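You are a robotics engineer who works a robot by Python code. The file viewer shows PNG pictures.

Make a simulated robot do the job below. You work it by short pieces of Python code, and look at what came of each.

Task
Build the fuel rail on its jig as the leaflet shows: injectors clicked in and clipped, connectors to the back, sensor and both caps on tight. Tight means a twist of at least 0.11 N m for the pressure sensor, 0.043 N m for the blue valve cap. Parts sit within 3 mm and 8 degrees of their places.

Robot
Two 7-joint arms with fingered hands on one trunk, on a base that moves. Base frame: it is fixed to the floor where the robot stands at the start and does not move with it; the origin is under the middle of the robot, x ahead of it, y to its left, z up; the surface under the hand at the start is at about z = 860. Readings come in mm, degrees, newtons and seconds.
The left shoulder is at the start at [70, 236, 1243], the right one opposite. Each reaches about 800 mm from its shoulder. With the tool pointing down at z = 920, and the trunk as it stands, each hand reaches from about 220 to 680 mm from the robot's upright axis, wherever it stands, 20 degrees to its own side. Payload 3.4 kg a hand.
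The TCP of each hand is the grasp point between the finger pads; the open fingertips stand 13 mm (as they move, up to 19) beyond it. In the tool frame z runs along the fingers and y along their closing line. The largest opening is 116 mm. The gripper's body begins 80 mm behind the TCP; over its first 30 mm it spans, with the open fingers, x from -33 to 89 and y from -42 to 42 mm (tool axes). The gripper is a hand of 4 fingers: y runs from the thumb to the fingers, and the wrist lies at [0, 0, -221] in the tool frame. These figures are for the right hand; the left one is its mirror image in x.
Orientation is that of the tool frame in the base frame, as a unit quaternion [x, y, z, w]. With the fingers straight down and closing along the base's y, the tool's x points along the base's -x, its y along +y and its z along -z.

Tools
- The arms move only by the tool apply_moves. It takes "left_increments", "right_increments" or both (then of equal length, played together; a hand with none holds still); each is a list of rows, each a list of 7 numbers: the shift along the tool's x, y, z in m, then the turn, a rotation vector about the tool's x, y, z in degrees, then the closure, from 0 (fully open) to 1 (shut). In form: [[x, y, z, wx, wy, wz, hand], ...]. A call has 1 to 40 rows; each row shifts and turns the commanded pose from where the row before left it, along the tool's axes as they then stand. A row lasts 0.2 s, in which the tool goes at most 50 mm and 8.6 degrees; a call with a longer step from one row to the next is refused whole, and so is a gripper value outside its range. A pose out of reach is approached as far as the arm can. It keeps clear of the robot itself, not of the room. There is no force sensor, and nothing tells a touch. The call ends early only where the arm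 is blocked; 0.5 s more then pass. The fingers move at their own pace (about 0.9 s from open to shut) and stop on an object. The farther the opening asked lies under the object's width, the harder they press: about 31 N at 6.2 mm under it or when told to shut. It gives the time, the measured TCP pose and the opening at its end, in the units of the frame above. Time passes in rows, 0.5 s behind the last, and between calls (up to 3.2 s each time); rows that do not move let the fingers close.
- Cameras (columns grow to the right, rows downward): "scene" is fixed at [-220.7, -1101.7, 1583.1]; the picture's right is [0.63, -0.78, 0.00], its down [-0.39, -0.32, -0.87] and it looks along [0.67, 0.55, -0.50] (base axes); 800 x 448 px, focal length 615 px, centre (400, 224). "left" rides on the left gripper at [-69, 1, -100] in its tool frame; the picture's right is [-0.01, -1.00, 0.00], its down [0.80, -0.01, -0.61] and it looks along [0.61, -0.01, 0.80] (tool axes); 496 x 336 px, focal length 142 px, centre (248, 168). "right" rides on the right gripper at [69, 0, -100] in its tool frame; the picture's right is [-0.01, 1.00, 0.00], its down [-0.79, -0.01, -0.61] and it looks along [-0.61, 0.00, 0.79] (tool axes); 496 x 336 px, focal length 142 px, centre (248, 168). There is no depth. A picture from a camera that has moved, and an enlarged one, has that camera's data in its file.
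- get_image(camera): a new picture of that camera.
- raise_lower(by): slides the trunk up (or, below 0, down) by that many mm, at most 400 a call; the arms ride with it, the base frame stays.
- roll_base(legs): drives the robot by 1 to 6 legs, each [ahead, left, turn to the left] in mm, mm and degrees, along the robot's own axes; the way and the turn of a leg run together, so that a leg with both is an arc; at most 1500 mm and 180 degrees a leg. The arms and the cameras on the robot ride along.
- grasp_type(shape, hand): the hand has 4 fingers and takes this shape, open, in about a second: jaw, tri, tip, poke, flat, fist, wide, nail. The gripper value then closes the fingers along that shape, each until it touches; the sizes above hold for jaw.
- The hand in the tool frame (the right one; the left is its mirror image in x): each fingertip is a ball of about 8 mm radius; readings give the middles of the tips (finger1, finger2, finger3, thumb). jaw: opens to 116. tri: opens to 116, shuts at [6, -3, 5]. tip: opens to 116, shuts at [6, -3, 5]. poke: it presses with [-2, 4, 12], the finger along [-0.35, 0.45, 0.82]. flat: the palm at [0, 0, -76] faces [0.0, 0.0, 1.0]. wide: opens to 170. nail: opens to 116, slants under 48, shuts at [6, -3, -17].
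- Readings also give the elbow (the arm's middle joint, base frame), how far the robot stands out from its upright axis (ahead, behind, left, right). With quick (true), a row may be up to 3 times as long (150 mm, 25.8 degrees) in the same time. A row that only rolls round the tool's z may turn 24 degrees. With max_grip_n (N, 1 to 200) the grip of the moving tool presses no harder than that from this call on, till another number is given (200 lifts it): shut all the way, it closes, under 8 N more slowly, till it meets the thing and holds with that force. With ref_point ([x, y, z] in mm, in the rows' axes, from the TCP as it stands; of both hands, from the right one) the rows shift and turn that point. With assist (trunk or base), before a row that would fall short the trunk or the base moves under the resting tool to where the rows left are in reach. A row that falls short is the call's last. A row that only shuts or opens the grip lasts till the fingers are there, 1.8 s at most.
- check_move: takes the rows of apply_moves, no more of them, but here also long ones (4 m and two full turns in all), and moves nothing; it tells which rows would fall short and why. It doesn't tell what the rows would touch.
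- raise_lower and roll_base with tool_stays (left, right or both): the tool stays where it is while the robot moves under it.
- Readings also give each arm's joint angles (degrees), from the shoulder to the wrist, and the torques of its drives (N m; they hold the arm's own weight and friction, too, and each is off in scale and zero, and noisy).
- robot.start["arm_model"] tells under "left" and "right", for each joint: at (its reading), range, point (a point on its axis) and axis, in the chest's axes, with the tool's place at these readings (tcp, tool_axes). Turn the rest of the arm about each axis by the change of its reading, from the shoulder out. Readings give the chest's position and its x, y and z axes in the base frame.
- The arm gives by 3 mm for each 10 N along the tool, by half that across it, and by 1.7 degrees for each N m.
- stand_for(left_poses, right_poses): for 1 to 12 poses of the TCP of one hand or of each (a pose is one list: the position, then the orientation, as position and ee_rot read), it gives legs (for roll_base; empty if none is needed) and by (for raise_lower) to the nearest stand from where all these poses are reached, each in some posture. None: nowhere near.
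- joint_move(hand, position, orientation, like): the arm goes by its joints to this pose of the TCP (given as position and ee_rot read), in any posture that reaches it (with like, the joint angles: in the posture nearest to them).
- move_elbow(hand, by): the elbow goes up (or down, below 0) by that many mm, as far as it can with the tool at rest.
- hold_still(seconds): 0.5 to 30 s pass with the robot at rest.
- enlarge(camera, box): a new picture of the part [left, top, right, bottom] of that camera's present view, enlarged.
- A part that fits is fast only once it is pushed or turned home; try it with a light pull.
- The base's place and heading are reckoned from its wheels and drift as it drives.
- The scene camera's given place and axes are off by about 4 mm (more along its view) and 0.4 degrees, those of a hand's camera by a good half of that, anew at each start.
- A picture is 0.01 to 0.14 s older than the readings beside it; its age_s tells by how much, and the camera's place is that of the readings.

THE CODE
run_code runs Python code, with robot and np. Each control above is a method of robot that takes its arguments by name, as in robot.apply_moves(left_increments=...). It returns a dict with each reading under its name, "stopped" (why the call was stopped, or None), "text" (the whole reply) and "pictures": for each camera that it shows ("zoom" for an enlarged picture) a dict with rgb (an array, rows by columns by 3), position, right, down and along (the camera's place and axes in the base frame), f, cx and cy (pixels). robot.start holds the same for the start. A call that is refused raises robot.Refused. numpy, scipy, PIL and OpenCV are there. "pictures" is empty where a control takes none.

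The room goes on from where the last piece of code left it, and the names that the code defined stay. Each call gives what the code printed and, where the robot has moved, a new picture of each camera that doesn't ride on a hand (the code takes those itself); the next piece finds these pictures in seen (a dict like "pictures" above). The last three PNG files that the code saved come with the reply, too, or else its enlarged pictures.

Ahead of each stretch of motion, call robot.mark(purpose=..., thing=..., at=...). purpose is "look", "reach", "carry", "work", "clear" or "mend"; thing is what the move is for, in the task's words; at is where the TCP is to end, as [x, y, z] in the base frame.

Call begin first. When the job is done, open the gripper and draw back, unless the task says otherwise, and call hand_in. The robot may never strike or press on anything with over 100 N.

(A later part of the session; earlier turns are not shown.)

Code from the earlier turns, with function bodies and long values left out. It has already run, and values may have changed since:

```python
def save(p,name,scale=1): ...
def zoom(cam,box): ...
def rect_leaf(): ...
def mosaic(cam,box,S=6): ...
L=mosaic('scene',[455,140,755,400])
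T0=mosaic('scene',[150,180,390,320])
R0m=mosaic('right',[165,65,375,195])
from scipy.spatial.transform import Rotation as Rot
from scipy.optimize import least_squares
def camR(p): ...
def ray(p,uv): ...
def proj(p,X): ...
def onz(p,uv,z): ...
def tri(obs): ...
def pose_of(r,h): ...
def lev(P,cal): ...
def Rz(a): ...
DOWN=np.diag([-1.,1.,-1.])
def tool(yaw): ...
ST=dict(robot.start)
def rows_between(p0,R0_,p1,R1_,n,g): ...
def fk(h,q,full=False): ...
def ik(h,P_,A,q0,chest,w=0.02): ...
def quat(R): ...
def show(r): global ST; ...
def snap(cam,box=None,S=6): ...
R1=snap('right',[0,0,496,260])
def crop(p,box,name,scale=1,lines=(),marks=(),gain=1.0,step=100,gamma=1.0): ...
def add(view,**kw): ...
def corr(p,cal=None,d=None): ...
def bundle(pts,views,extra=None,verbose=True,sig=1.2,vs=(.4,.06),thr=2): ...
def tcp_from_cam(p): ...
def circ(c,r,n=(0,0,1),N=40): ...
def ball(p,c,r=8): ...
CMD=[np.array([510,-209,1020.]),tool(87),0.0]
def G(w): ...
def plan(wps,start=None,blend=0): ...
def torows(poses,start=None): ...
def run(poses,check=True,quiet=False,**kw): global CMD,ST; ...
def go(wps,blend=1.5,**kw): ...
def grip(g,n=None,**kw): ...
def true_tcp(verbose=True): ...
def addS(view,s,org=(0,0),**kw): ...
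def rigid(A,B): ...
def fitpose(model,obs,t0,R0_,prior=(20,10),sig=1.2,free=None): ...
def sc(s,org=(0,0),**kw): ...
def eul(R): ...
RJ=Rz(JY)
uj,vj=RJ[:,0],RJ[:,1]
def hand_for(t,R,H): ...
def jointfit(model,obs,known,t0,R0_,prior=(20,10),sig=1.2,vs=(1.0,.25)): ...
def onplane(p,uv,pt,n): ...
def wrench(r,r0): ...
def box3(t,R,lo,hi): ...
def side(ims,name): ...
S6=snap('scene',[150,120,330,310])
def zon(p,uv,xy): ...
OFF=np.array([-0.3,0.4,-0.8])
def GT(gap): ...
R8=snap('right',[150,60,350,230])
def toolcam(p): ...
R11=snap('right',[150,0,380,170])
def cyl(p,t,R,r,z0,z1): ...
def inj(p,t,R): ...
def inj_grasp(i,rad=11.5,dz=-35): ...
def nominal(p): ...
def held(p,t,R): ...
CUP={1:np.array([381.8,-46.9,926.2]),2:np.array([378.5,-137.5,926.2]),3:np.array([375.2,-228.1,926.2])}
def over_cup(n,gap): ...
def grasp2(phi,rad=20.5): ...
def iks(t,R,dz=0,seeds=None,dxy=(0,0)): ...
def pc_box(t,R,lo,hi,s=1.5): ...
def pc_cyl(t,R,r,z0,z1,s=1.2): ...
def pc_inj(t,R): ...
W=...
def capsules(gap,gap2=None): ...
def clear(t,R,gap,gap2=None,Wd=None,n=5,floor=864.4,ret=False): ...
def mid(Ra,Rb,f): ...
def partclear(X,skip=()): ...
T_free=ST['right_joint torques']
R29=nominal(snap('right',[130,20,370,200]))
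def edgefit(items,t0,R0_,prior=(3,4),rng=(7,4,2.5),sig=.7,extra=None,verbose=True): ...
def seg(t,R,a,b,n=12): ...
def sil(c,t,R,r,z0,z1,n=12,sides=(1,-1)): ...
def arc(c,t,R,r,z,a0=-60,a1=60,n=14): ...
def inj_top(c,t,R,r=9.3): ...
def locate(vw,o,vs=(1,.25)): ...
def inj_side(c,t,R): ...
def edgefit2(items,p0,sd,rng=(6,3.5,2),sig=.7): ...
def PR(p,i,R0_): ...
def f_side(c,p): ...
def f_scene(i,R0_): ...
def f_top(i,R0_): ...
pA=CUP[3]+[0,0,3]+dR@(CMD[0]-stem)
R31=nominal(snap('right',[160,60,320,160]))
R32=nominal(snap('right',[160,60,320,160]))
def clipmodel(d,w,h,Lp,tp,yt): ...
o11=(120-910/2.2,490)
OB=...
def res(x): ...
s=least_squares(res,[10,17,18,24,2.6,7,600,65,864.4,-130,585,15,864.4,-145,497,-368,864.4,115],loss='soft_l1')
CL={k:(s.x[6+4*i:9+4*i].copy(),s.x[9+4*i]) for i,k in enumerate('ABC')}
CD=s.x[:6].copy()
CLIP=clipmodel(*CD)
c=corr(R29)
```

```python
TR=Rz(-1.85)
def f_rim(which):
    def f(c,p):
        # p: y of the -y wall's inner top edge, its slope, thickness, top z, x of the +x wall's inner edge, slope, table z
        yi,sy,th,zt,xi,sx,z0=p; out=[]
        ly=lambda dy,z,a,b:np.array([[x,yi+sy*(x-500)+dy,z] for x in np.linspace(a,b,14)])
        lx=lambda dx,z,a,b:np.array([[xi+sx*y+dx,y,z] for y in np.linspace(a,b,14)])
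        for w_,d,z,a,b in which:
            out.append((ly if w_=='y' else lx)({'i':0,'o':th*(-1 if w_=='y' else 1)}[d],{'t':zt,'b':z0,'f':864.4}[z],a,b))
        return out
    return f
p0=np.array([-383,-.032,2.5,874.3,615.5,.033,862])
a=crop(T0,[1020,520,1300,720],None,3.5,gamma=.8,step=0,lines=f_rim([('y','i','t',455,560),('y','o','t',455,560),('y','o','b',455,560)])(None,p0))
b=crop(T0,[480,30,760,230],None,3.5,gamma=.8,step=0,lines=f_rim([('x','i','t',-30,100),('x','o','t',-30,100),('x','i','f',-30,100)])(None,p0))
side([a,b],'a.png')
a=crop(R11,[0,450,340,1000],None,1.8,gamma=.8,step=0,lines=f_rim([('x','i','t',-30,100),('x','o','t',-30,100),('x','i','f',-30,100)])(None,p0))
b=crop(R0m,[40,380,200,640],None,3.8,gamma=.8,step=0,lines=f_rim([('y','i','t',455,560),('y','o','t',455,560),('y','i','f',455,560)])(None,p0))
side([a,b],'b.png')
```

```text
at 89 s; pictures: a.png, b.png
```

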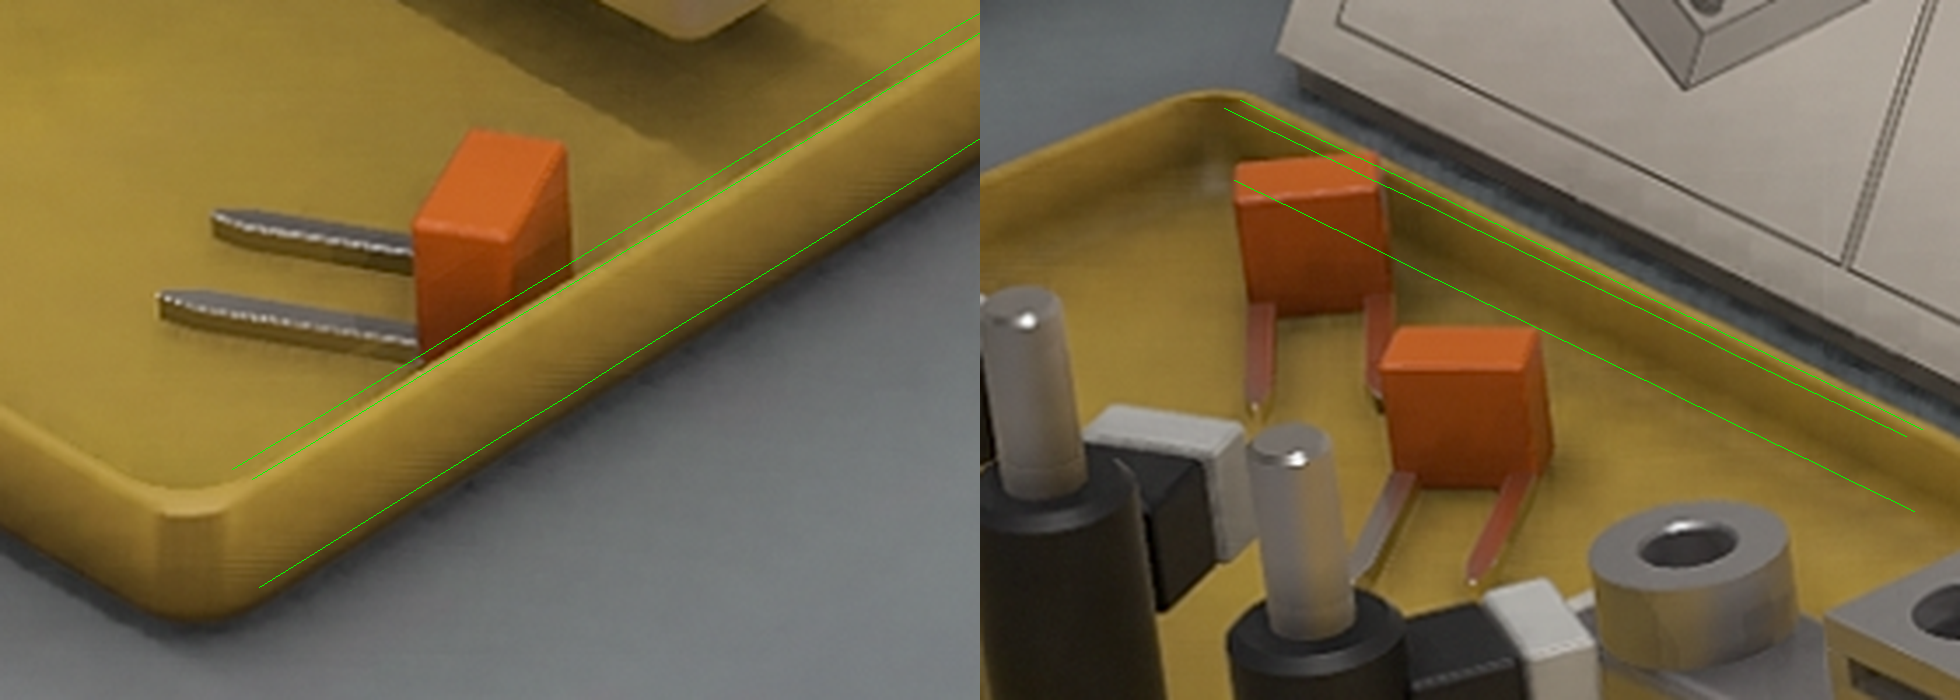

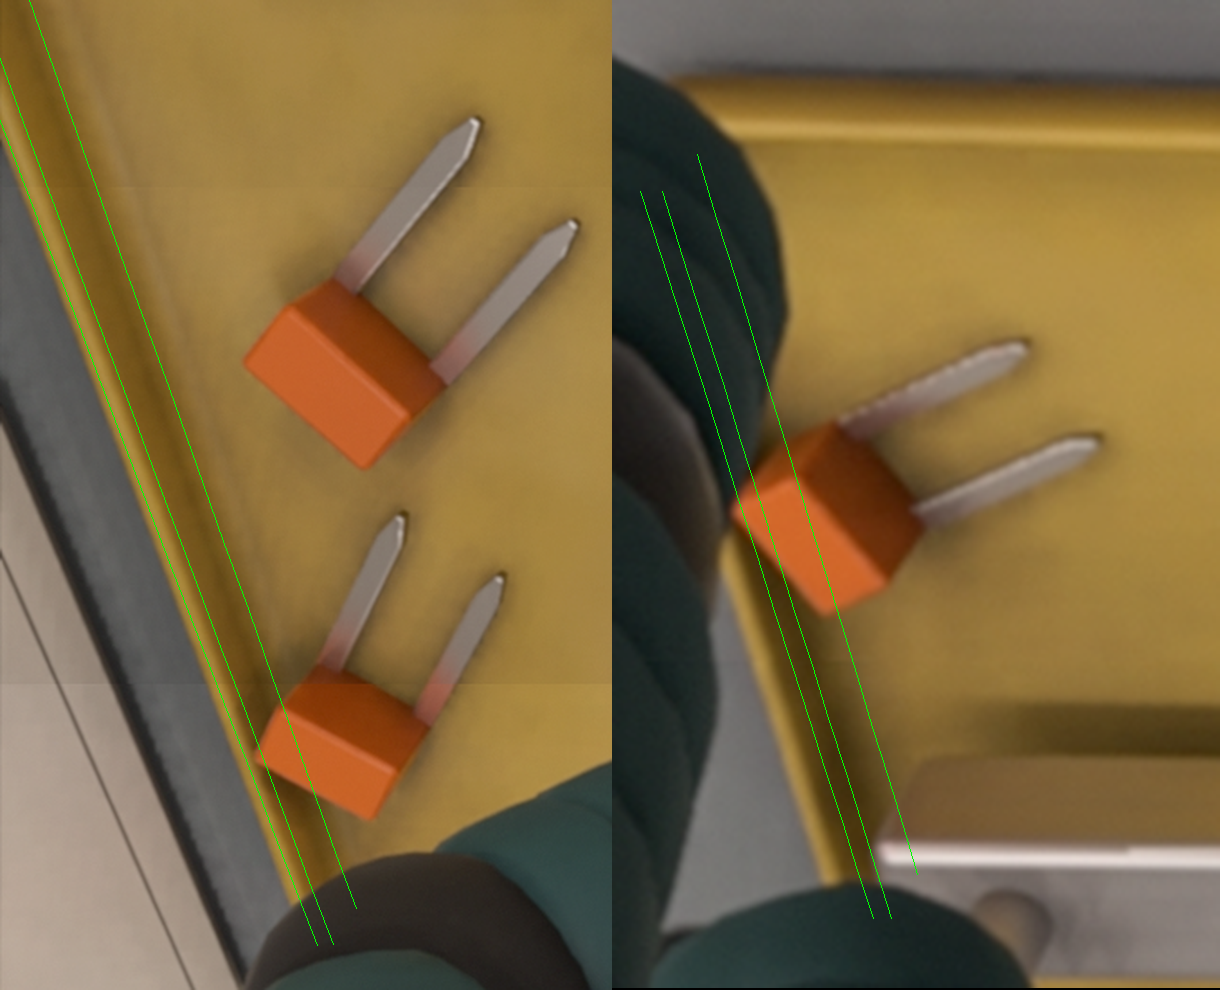

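```python
rim=[]
for z in(874.3,872,869,866):
    for d in(0,1.25,2.5):
        x=np.linspace(450,603,200); rim.append(np.c_[x,-386.7-d-.032*(x-500),0*x+z]); rim.append(np.c_[x+16,107.5+d-.032*(x-484),0*x+z])
        y=np.linspace(-388,107,600); rim.append(np.c_[616.3+d+.033*y,y,0*y+z]); rim.append(np.c_[464.3-d+.033*y,y,0*y+z])
W['rim']=np.vstack(rim); W['inj3']=pc_inj(CUP[3]+[0,0,54],RJ)
# chain tensioner leaflet: corners seen by two cameras
cs=corr(S6); 
lf0=onz(corr(T0),(1255,372),864); lf1=onz(corr(T0),(568,46),864)
X,e=tri([(corr(T0),(1319,70)),(corr(R1),(2*147,2*199))]); print(lf0,lf1,X,e)
n_=np.cross(lf1-lf0,X-lf0); n_/=np.linalg.norm(n_); up=np.cross(n_,(lf1-lf0)/np.linalg.norm(lf1-lf0)); up*=np.sign(up[2]); print('lean',np.degrees(np.arccos(up[2])))
W['leaflet']=np.array([lf0+(lf1-lf0)*a+up*b for a in np.linspace(0,1,160) for b in np.arange(0,300,3)])
def pc_clip(t,R): return np.vstack([pc_box(t,R,(-9.8,-8.4,0),(0,8.4,16.8),1),pc_box(t,R,(0,5.3,0),(26.6,8.4,2.8),1),pc_box(t,R,(0,-8.4,0),(26.6,-5.3,2.8),1)])
for k in 'ABC': W['clip'+k]=pc_clip(CL[k][0],Rz(CL[k][1]))
PITCH=22
def clip_grasp(x=-5.2,z=12.5,pitch=PITCH):
    R=Rot.from_euler('y',pitch,degrees=True).as_matrix()@DOWN
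    return np.array([x,0,z])-R@np.array([-19,0,4.3]),R
for k,z in(('C',16.8),('C',13),('B',12.5),('A',18.3)):
    gt,gR=clip_grasp(-4.8,z); Rc=Rz(CL[k][1]); Wd={a:b for a,b in W.items() if a!='clip'+k}
    print(k,z,clear(CL[k][0]+Rc@gt,Rc@gR,23,Wd=Wd,n=4),clear(CL[k][0]+Rc@gt,Rc@gR,13,-5,Wd=Wd,n=2))
gt,gR=clip_grasp()
for i in(1,2,3):
    t=CUP[i]+RJ@[-12,0,-7.5]; print(i,clear(t+RJ@gt,RJ@gR,12,-5,n=4),iks(t+RJ@(gt-[35,0,0]),RJ@gR)[:1])
```

```text
[ 632.11 -293.77  864.  ] [645.3  123.12 864.  ] [ 683.55 -283.32  966.06] [0.21914647340647594, 0.21914647340643312]
lean 26.588936440125696
C 16.8 [(-0.7, 'f2tip', 'rim'), (8.3, 'f2tip', 'floor'), (8.3, 'f3tip', 'floor'), (13.2, 'f3tip', 'rim')] [(3.4, 'f2tip', 'rim'), (7.6, 'f3tip', 'rim')]
C 13 [(-3.7, 'f2tip', 'rim'), (4.5, 'f2tip', 'floor'), (4.5, 'f3tip', 'floor'), (11.0, 'thtip', 'rim')] [(1.7, 'f2tip', 'rim'), (4.5, 'f2tip', 'floor')]
B 12.5 [(2.6, 'thtip', 'clipA'), (4.2, 'f2tip', 'floor'), (4.2, 'f3tip', 'floor'), (7.7, 'f2tip', 'rim')] [(3.6, 'thtip', 'clipA'), (4.2, 'f2tip', 'floor')]
A 18.3 [(0.1, 'f2tip', 'rim'), (7.5, 'f1tip', 'leaflet'), (10.0, 'f2tip', 'floor'), (10.0, 'f3tip', 'floor')] [(3.9, 'f2tip', 'rim'), (10.0, 'f2tip', 'floor')]
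1 [(-1.2, 'f2tip', 'cup1'), (-1.2, 'f3tip', 'cup1'), (0.0, 'f2tip', 'inj1'), (0.0, 'f3tip', 'inj1')] [(np.float64(0.0), array([  99.,   51., -119.,  123.,  -75.,   76.,  157.]))]
2 [(-1.2, 'f2tip', 'cup2'), (-1.2, 'f3tip', 'cup2'), (0.0, 'f2tip', 'inj2'), (0.0, 'f3tip', 'inj2')] [(np.float64(0.0), array([ 102.,   70., -123.,  125.,  -80.,   83.,  143.]))]
3 [(-1.2, 'f2tip', 'cup3'), (-1.2, 'f3tip', 'cup3'), (0.0, 'f2tip', 'inj3'), (0.0, 'f3tip', 'inj3')] [(np.float64(0.0), array([ 103.,   85., -122.,  120.,  -85.,   91.,  127.]))]
at 89 s; pictures: none, as the robot has not moved
```

```python
robot.mark(purpose='clear',thing='fallen injector',at=[445,-235,1015])
pN=pA-[0,0,22.7]
run([(pN+[0,0,1],CMD[1],1.),(pN,CMD[1],1.),(pN+[.5,0,0],CMD[1],G(18)),(pN+[1.5,0,0],CMD[1],G(23)),(pN+[3,0,0],CMD[1],G(23)),(pN+[8,0,0],CMD[1],G(23)),(pN+[17,-1,1],CMD[1],G(23)),(pN+[26,-3,4],CMD[1],G(23))])
r=robot.raise_lower(by=70); show(r); CMD[0]=CMD[0]+[0,0,70]
print(robot.check_move(right_increments=[[0,0,0,0,0,0,CMD[2]]])['text'],[np.round(CMD[0]+CMD[1]@np.array(t),1) for t in r['right_fingertips']])
gt,gR=clip_grasp(-4.5,17.2); Rc=Rz(CL['C'][1]); pc_,Rc_=CL['C'][0]+Rc@gt,Rc@gR
ps=plan([(pc_+[0,8,70]-OFF,Rc_,G(23),30,8.3),(pc_+[0,0,12]-OFF,Rc_,G(23),16)],blend=2)
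print(len(ps),[clear(a,b,23,n=1) for a,b,c in ps[::3]])
robot.mark(purpose='reach',thing='first clip',at=list(pc_))
run(ps); true_tcp()
R33=nominal(snap('right',[170,110,330,250])); S33=snap('scene',[290,230,390,310]); S33b=snap('scene',[165,180,285,300])
def clipw(t,R): return box3(t,R,(-9.8,-8.4,0),(0,8.4,16.8))+[np.array([[0,s_*8.4,2.8],[23,s_*8.4,2.8],[26.6,s_*7.06,2.8],[23,s_*5.5,2.8],[0,s_*5.5,2.8]])@R.T+t for s_ in(1,-1)]
side([crop(R33,[100,100,860,840],None,1.2,gamma=.7,lines=clipw(CL['C'][0],Rc)),crop(S33b,[0,0,720,720],None,1.4,gamma=.7,lines=[l for i in(1,2,3) for l in box3(CUP[i]+[0,0,54],RJ,(19.7,-8.1,-42.3),(27,8.1,-27.3))[1:2]])],'a.png')
```

```text
stopped None; time 92.2; right_position [442.6, -234.9, 947.7]; right_grip_width 22.9; right_joint angles [67.8, 65.3, -107.0, 49.7, 6.3, 108.3, 55.0]; right_joint torques [8.78, 3.4, 2.31, -1.2, 0.73, 0.39, -0.01]; right_fingertips [[19.3, 19.2, 5.1], [-19.4, 19.2, 5.3], [-18.2, -18.8, 3.9], [17.8, -19.3, 5.8]]; yaw/tilt [-1.06  2.19 90.43]
stopped None; time 93.8; right_position [442.6, -235.7, 1017.3]; right_grip_width 22.9; right_joint angles [66.5, 64.9, -105.6, 48.9, 5.9, 108.5, 54.9]; right_joint torques [9.2, 3.57, 2.16, -1.09, 0.68, 0.51, -0.02]; right_fingertips [[19.3, 19.2, 5.1], [-19.4, 19.2, 5.3], [-18.2, -18.8, 3.9], [17.8, -19.3, 5.8]]; yaw/tilt [-1.14  1.94 90.18]
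every row is in reach
right fingertips at the last pose, as now bent (base frame): [[424.0, -232.0, 1037.0], [462.0, -230.0, 1037.0], [462.0, -231.0, 999.0], [425.0, -231.0, 999.0]] [array([ 423.2, -232.1, 1037.1]), array([ 461.9, -230.5, 1036.4]), array([ 460. , -231.7,  998.4]), array([ 424. , -231. ,  998.6])]
24 [[(36.8, 'thmid', 'inj3')], [(48.1, 'thtip', 'inj3')], [(74.4, 'f1tip', 'inj3')], [(73.3, 'f3tip', 'sensor')], [(76.4, 'f3tip', 'sensor')], [(77.9, 'thtip', 'clipC')], [(63.1, 'f2tip', 'clipC')], [(21.8, 'f2tip', 'clipC')]]
right hand would fall short: row 3, 4, 5, 6, 7, 8, 9 (row 3: joint 6 at its end (1 is at the shoulder); short by 9.0 mm and 7.0 degrees; another posture of the arm reaches the last pose; with assist the robot looks for a place from which the rows are in reach)
right fingertips at the last pose, as now bent (base frame): [[496.0, -414.0, 908.0], [482.0, -382.0, 894.0], [516.0, -366.0, 895.0], [530.0, -398.0, 908.0]]
Traceback (most recent call last):
  File "code67", line 11, in <module>
    run(ps); true_tcp()
    ~~~^^^^
  File "code18", line 31, in run
    if 'every row is in reach' not in c: print(c); raise Exception('not in reach')
                                                   ^^^^^^^^^^^^^^^^^^^^^^^^^^^^^^^
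Exception: not in reach
at 94 s; pictures: scene
```

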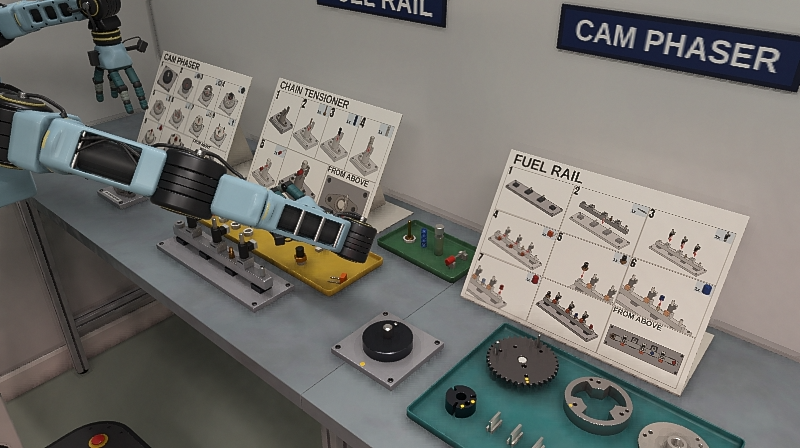

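```python
Rm=mid(Rot.from_euler('x',-50,degrees=True).as_matrix()@CMD[1],Rc_,.15)
ps=plan([(CMD[0]+[12,-45,-15],Rm,G(23),30,8.3),(pc_+[0,8,70]-OFF,Rc_,G(23),30,8.3),(pc_+[0,0,12]-OFF,Rc_,G(23),16)],blend=2)
print(len(ps),min(clear(a,b,23,n=1) for a,b,c in ps[:-3:2]))
run(ps); true_tcp()
R33=nominal(snap('right',[170,110,330,250])); S33=snap('scene',[290,230,390,310]); S33b=snap('scene',[165,180,285,300])
def clipw(t,R): return box3(t,R,(-9.8,-8.4,0),(0,8.4,16.8))+[np.array([[0,s_*8.4,2.8],[23,s_*8.4,2.8],[26.6,s_*7.06,2.8],[23,s_*5.5,2.8],[0,s_*5.5,2.8]])@R.T+t for s_ in(1,-1)]
side([crop(R33,[100,100,860,840],None,1.2,gamma=.7,lines=clipw(CL['C'][0],Rc)),crop(S33b,[0,0,720,720],None,1.4,gamma=.7,lines=[l for i in(1,2,3) for l in box3(CUP[i]+[0,0,54],RJ,(19.7,-8.1,-42.3),(27,8.1,-27.3))[1:2]])],'a.png')
```

```text
26 [(36.7, 'thmid', 'inj3')]
stopped None; time 99.6; right_position [505.2, -388.3, 906.7]; right_grip_width 23.0; right_joint angles [95.9, 73.0, -120.4, 89.8, -112.3, 64.2, 2.4]; right_joint torques [9.01, -0.62, 4.02, -0.52, -0.32, -0.08, -0.12]; right_fingertips [[19.3, 19.2, 5.1], [-19.4, 19.2, 5.3], [-18.2, -18.8, 3.9], [17.8, -19.3, 5.8]]; yaw/tilt [112.65  -8.7  -20.19]
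tcp [ 502.79 -388.34  905.32] minus cmd [-1.36  0.99 -0.21] rot err [0.12 0.19 0.13]
at 100 s; pictures: scene, a.png
```

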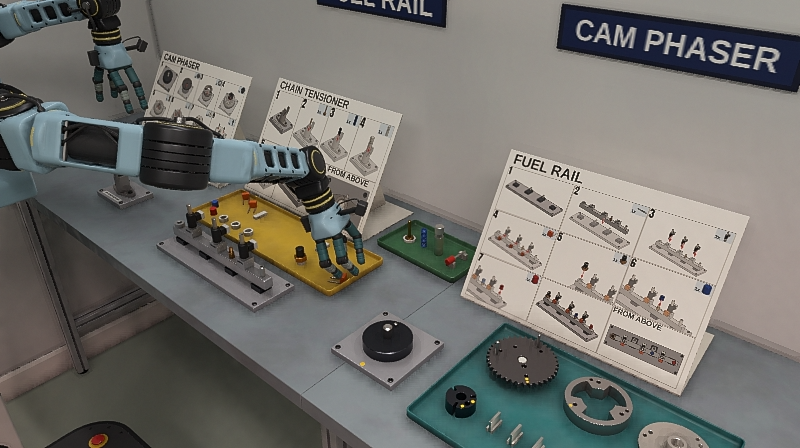

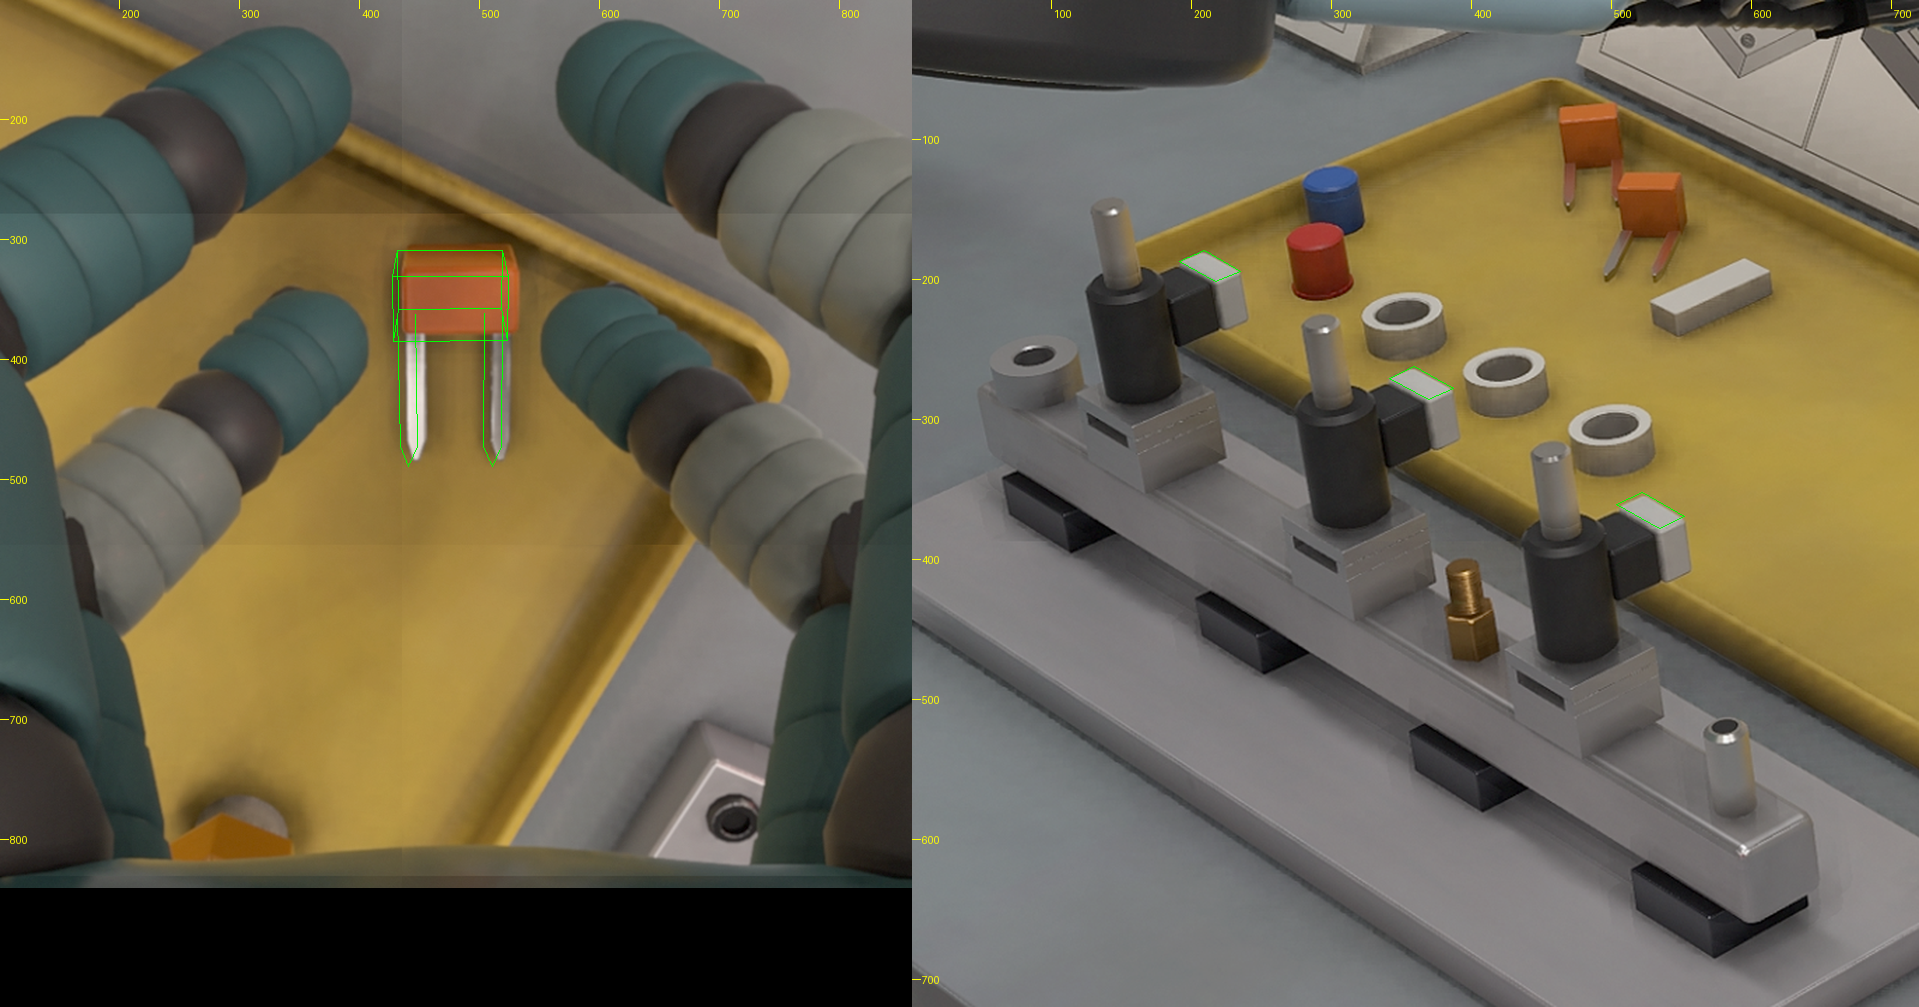

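```python
tC,RC=jointfit(CLIP,[(R33,sc(1.2,(100,100),tL=(501,459),tR=(416,460),fL=(519,334),fR=(402,334))),(T0,OB['C'][0][1])],[(R33,sc(1.2,(100,100),s_mp=(732,818)))],CL['C'][0],Rc,prior=(1,1,.2,.1,.1,2),vs=(1,.2))
Hc,(tp,tR)=held(R33,tC,RC); print(tC,eul(RC),'hand',tp-CMD[0],'grip point in clip frame',RC.T@(tp+tR@[-19,0,4.3]-tC))
tips=[tp+tR@np.array(t) for t in ST['right_fingertips']]
crop(S33,[140,100,480,380],'a.png',3.5,gamma=.7,lines=[ball(S33,t) for t in tips]+[(l,(255,0,0)) for l in clipw(tC,RC)])
```

```text
fit rms px 0.75 {}
 cam delta [ 0.39  0.8   0.41  0.18  0.07 -0.07]
[ 495.01 -370.34  864.44] [113.87  -0.01   0.01] hand [-0.39  1.8  -0.09] grip point in clip frame [-3.2  -1.   29.98]
at 100 s; pictures: a.png
```

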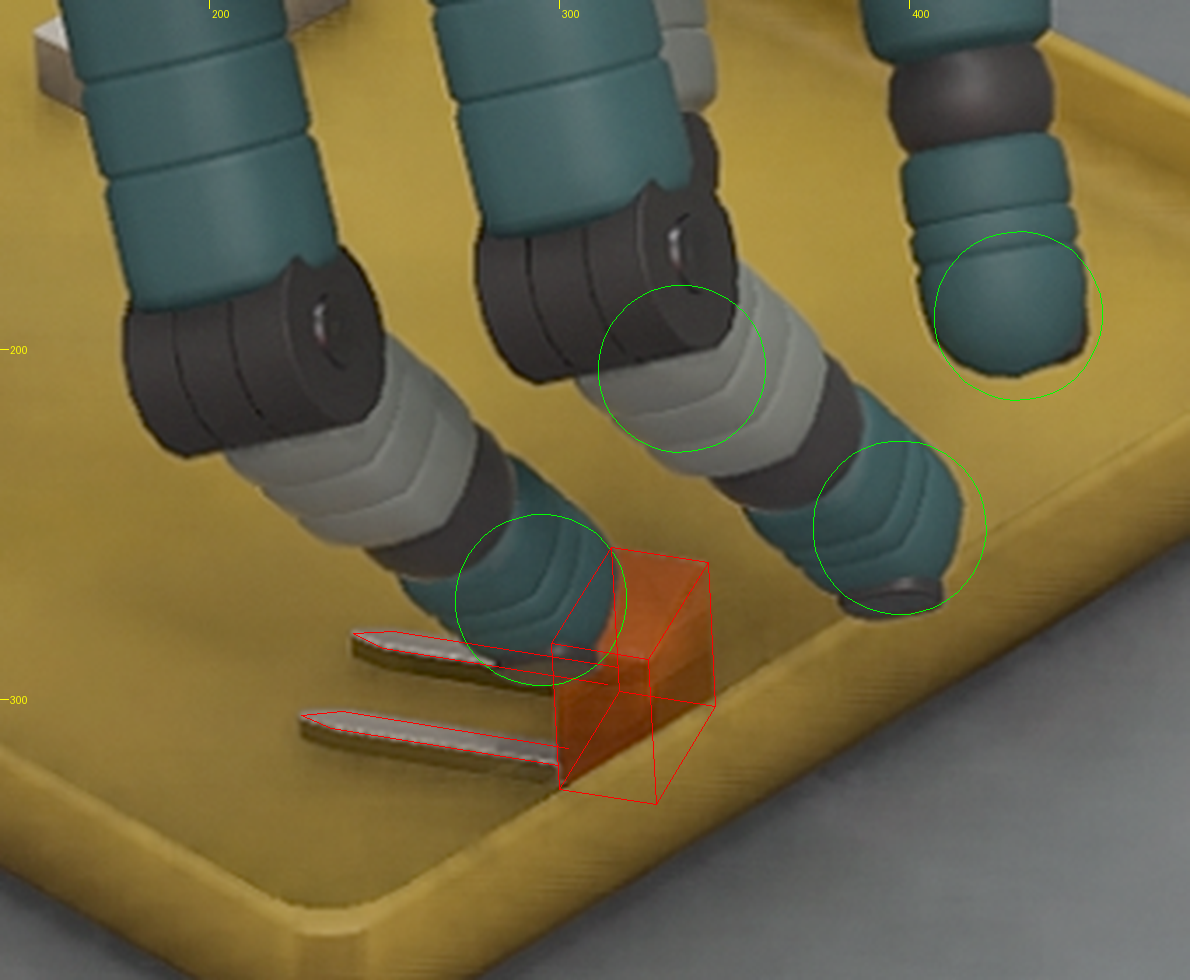

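```python
p1=CMD[0]+RC@np.array([-1.9,0.6,-13.6])
go([(p1+[0,0,5],None,G(21.5),5),(p1,None,G(20.5),3)],blend=.5,quiet=True)
robot.mark(purpose='work',thing='first clip',at=list(p1+RC[:,0]*14))
r=grip(1.0,n=5); 
go([(p1,None,None,5),(p1+RC[:,0]*14+[0,0,.3],None,None,4)],blend=1)
R34=nominal(snap('right',[190,130,310,230])); S34=snap('scene',[290,230,390,310])
side([crop(R34,[60,0,660,600],None,1.4,gamma=.7),crop(S34,[140,100,480,380],None,3,gamma=.7)],'a.png')
```

```text
stopped None; time 102.0; right_position [504.3, -391.1, 894.5]; right_grip_width 6.3; right_joint angles [94.1, 71.9, -120.6, 88.1, -112.3, 62.3, 2.7]; right_joint torques [8.04, -0.09, 2.94, -0.19, -0.28, -0.08, -0.1]; right_fingertips [[19.4, 5.8, 3.5], [-19.6, 14.1, 3.4], [-18.7, -14.2, 4.7], [18.3, -7.0, 3.2]]; yaw/tilt [112.65  -8.7  -20.19]
stopped None; time 103.6; right_position [500.1, -377.9, 893.8]; right_grip_width 6.3; right_joint angles [94.2, 72.6, -120.5, 91.4, -113.9, 63.5, 5.5]; right_joint torques [7.59, -0.96, 3.09, 0.42, -0.06, 0.01, -0.04]; right_fingertips [[19.4, 5.8, 3.5], [-19.6, 14.1, 3.4], [-18.7, -14.2, 4.7], [18.3, -7.0, 3.2]]; yaw/tilt [112.65  -8.7  -20.19]
at 106 s; pictures: scene, a.png
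```

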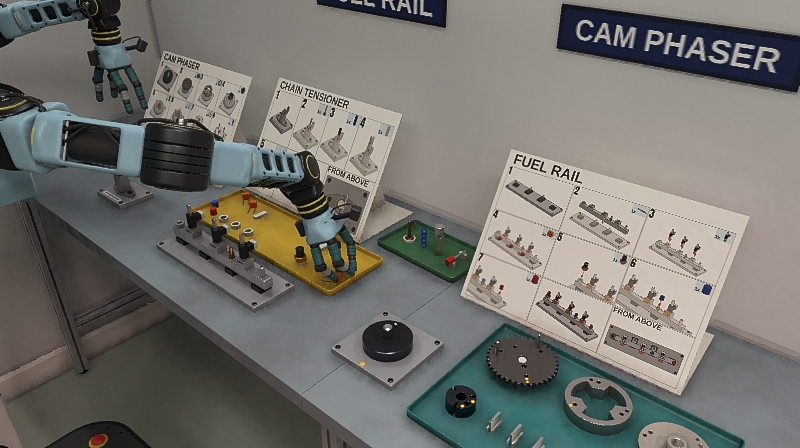

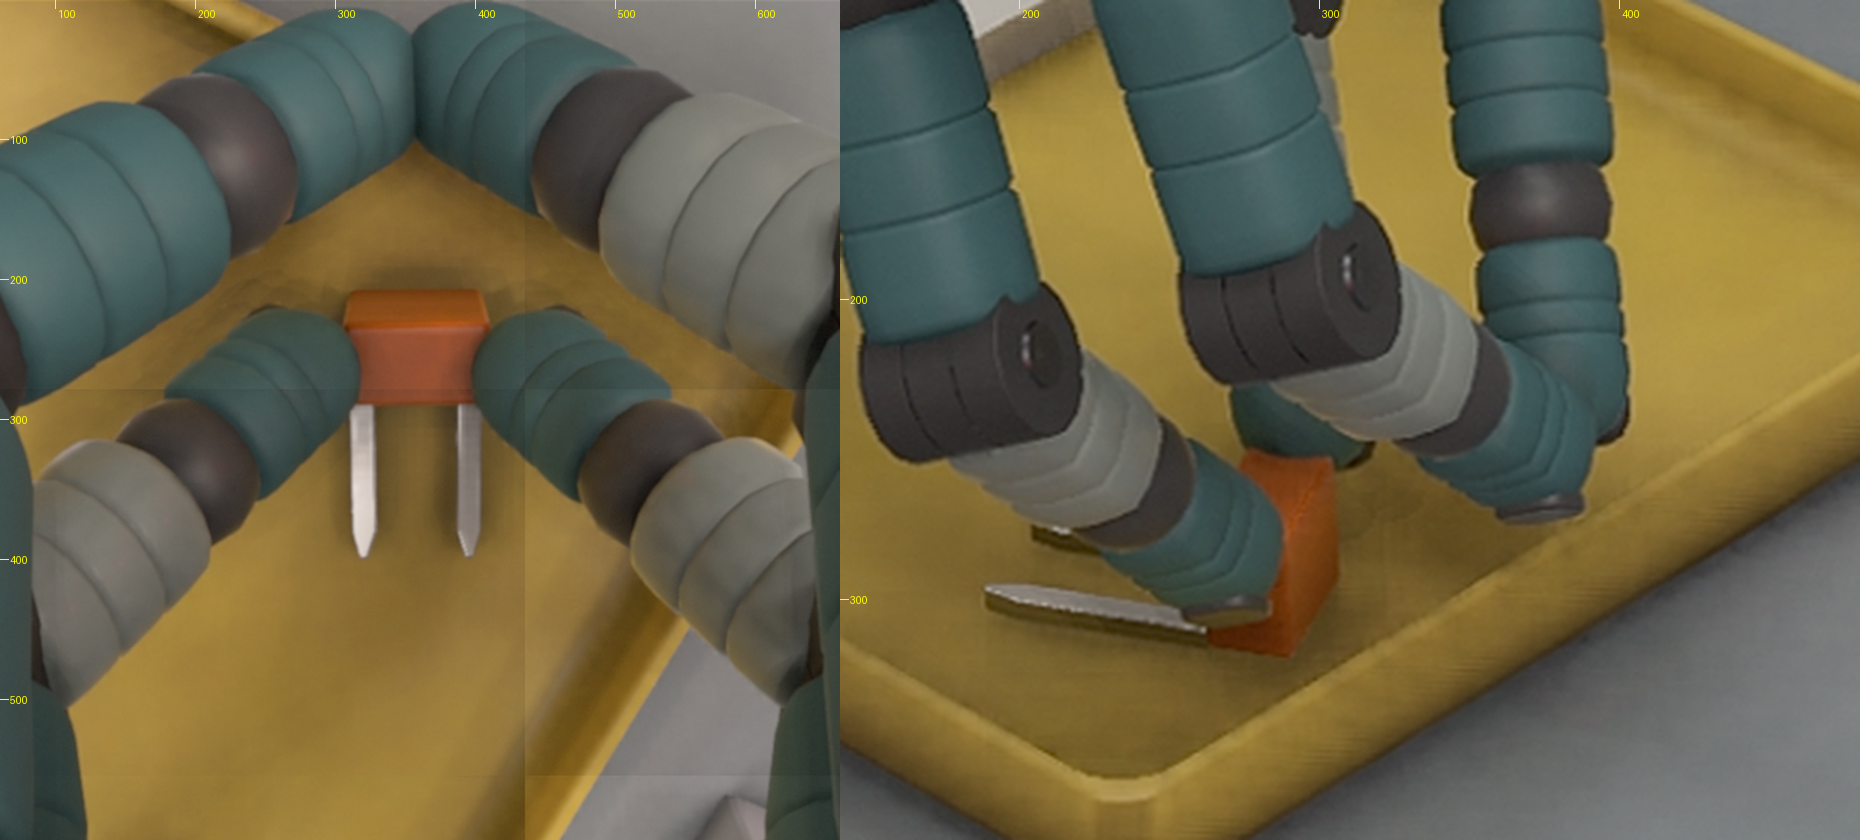

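```python
p2=CMD[0]+RC@np.array([-0.7,0,-4.8])
robot.mark(purpose='reach',thing='first clip',at=list(p2))
run([(CMD[0],CMD[1],G(22)),(CMD[0],CMD[1],G(22)),((CMD[0]+p2)/2,CMD[1],G(22)),(p2,CMD[1],G(22))],max_grip_n=10)
R35=nominal(snap('right',[190,130,310,230]))
r=grip(1.0,n=10,quiet=True); run([tuple(CMD)]*2,check=False)
R36=nominal(snap('right',[190,130,310,230]))
robot.mark(purpose='carry',thing='first clip',at=[330,-226,940])
go([(p2+[0,0,8],None,None,4),(p2+[0,3,25],None,None,10)],blend=1)
R37=nominal(snap('right',[190,130,310,230])); S37=snap('scene',[290,225,390,305])
side([crop(R_,[230,150,490,450],None,2.2,gamma=.7,step=50) for R_ in(R35,R36,R37)],'a.png')
crop(S37,[140,100,480,380],'b.png',3,gamma=.7)
```

```text
stopped None; time 108.0; right_position [499.4, -377.9, 887.6]; right_grip_width 23.6; right_joint angles [93.4, 72.1, -120.7, 90.8, -114.0, 62.6, 5.8]; right_joint torques [8.58, -0.97, 3.6, -0.45, -0.42, -0.12, -0.04]; right_fingertips [[19.4, 19.1, 3.4], [-19.1, 20.2, 4.5], [-19.6, -19.0, 4.2], [18.5, -18.9, 3.8]]; yaw/tilt [112.65  -8.7  -20.19]
stopped None; time 110.3; right_position [499.4, -377.7, 887.5]; right_grip_width 2.3; right_joint angles [93.4, 72.1, -120.7, 90.8, -114.0, 62.6, 5.8]; right_joint torques [8.98, -0.57, 3.74, -0.22, -0.4, -0.03, -0.07]; right_fingertips [[19.0, 6.1, 4.0], [-19.2, 14.9, 4.6], [-19.6, -13.2, 4.2], [17.2, -4.2, 4.2]]; yaw/tilt [112.65  -8.7  -20.19]
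stopped None; time 111.8; right_position [500.2, -374.6, 913.2]; right_grip_width 2.3; right_joint angles [96.1, 74.2, -118.9, 93.5, -113.7, 66.8, 4.5]; right_joint torques [9.21, -0.69, 4.13, 0.02, -0.32, 0.04, -0.14]; right_fingertips [[19.0, 6.1, 4.0], [-19.2, 14.9, 4.6], [-19.6, -13.2, 4.2], [17.2, -4.2, 4.2]]; yaw/tilt [112.65  -8.7  -20.19]
at 112 s; pictures: scene, a.png, b.png
```

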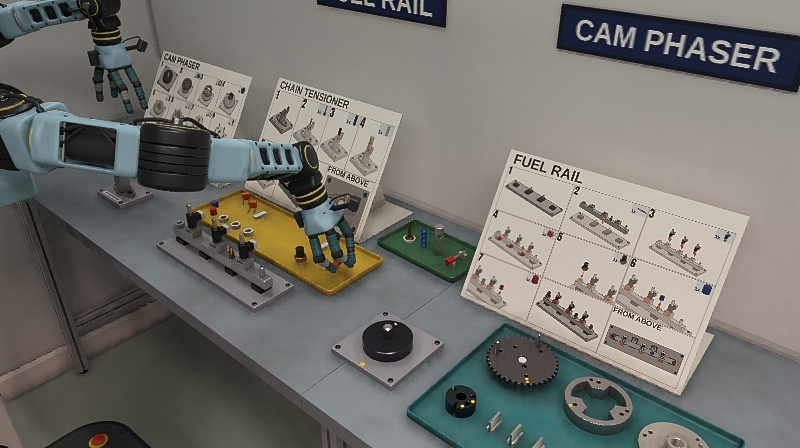

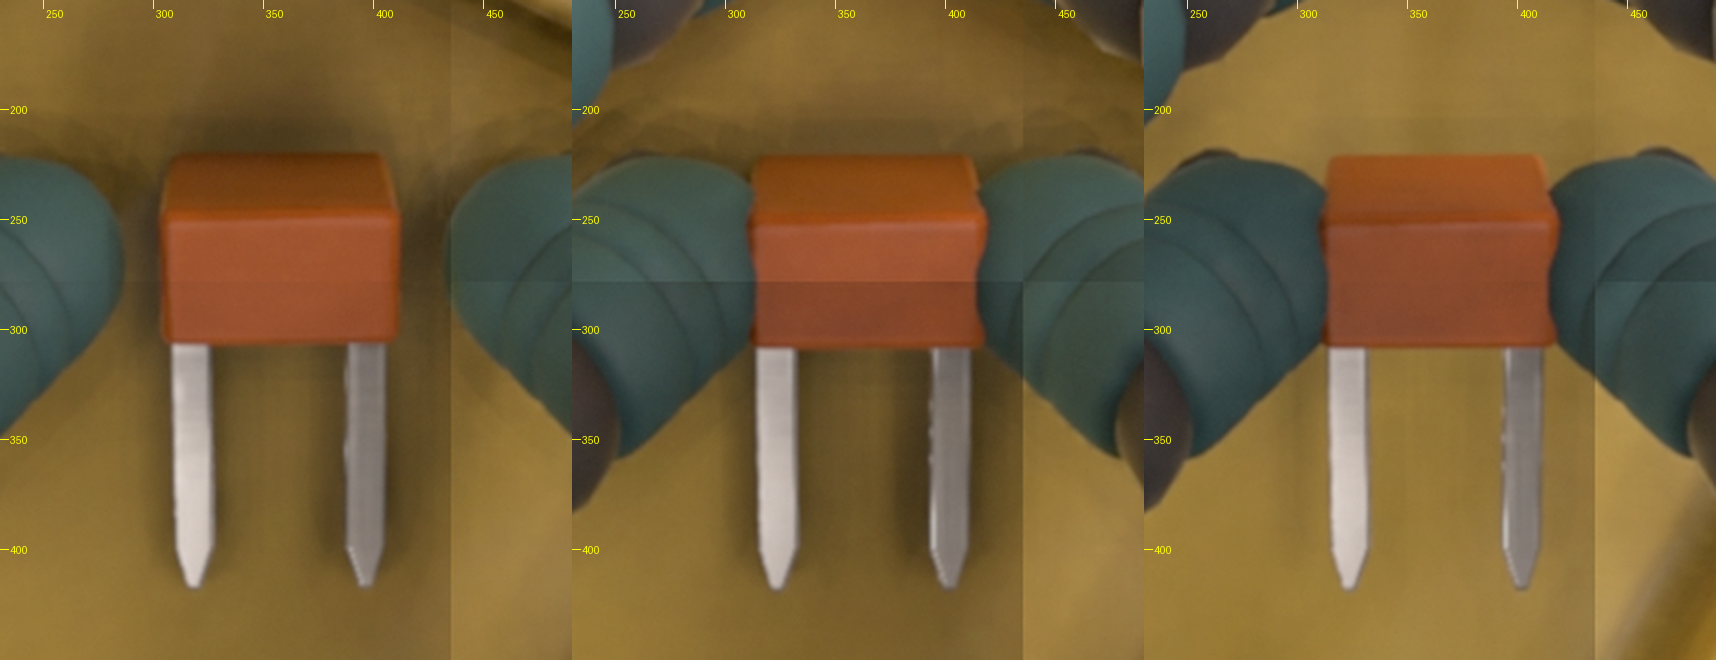

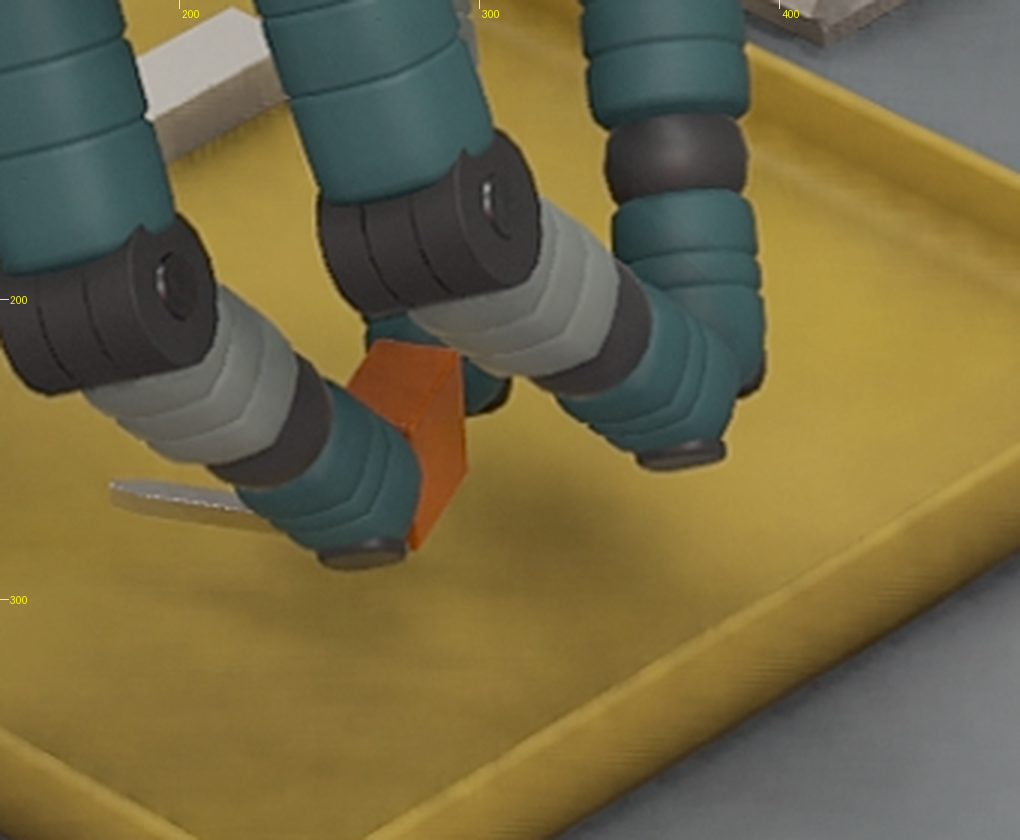

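```python
CLIP.update(bbL=(-9.66,8.3,0),bbR=(-9.66,-8.3,0))
del W['clipC']
o=(230-1144/2.2,150)
gt,gR=clip_grasp(-5.5,12.5); t0=CMD[0]+OFF-RC@gt
tc_,Rc_=jointfit(CLIP,[(R37,sc(2.2,o,tR=(1349,588),tL=(1521,588),fR=(1320,347),fL=(1557,347),bR=(1320,221),bL=(1559,221),bbR=(1327,156),bbL=(1542,156))),(S37,sc(3,(140,100),tL=(112,487),bR=(459,350),fR=(376,338),bL=(413,430),bbL=(417,551)))],[],t0,RC,prior=(2,1),vs=(1,.15))
H,(tp,tR)=held(R37,tc_,Rc_); print(tc_,eul(RC.T@Rc_),'grip in clip',H[1].T@(np.array([-19,0,4.3])-H[0]),eul(gR@H[1]),tp-CMD[0])
def slot_pose(i,out): return CUP[i]+RJ@[-12-out,0,-7.5]
pt,Rt=hand_for(slot_pose(3,31),RJ,H); print(pt)
R0c=CMD[1]
ps=plan([((470,-378,950),mid(R0c,Rt,.15),None,18,8),((345,-350,965),mid(R0c,Rt,.7),None,25,8),(pt+RJ@[-10,-25,12]-OFF,Rt,None,22,8),(pt+RJ@[-7,0,0]-OFF,Rt,None,12),(pt-OFF,Rt,None,5)],blend=2)
print(len(ps),min(clear(a,b,12,-5,n=1) for a,b,c in ps[2:]),[partclear(pc_clip(a+b@H[0],b@H[1])) for a,b,c in ps[::3]])
robot.mark(purpose='carry',thing='first clip',at=list(pt+31*uj))
run(ps); T_free=ST['right_joint torques']
R38=nominal(snap('right',[130,110,370,260])); S38=snap('scene',[190,215,280,295])
save(R38,'a.png',1); crop(S38,[0,0,540,480],'b.png',2.5,gamma=.7)
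```

```text
fit rms px 0.71 {}
 cam delta [0.08 1.37 1.05 0.07 0.01 0.02]
[ 489.65 -355.15  890.62] [-0.01  0.8  -0.09] grip in clip [-5.33 -0.78 10.88] [-0.18  0.9  -0.14] [-0.01  1.94  0.22]
[ 310.7  -226.59  940.43]
22 [(20.7, 'f2knuckle', 'inj3')] [(25.7, 'rim'), (51.6, 'rim'), (56.4, 'rail'), (38.8, 'pipe'), (18.4, 'pipe'), (12.7, 'pipe'), (11.4, 'cup3'), (4.1, 'cup3')]
stopped None; time 116.4; right_position [311.1, -225.5, 941.6]; right_grip_width 2.3; right_joint angles [91.7, 85.8, -110.2, 120.5, -86.5, 91.0, 126.5]; right_joint torques [5.77, -0.69, 3.45, 0.76, 0.21, 0.13, -0.11]; right_fingertips [[19.0, 6.1, 4.0], [-19.2, 14.9, 4.6], [-19.6, -13.2, 4.2], [17.2, -4.2, 4.2]]; yaw/tilt [-2.03 21.44  0.85]
at 116 s; pictures: scene, a.png, b.png
```

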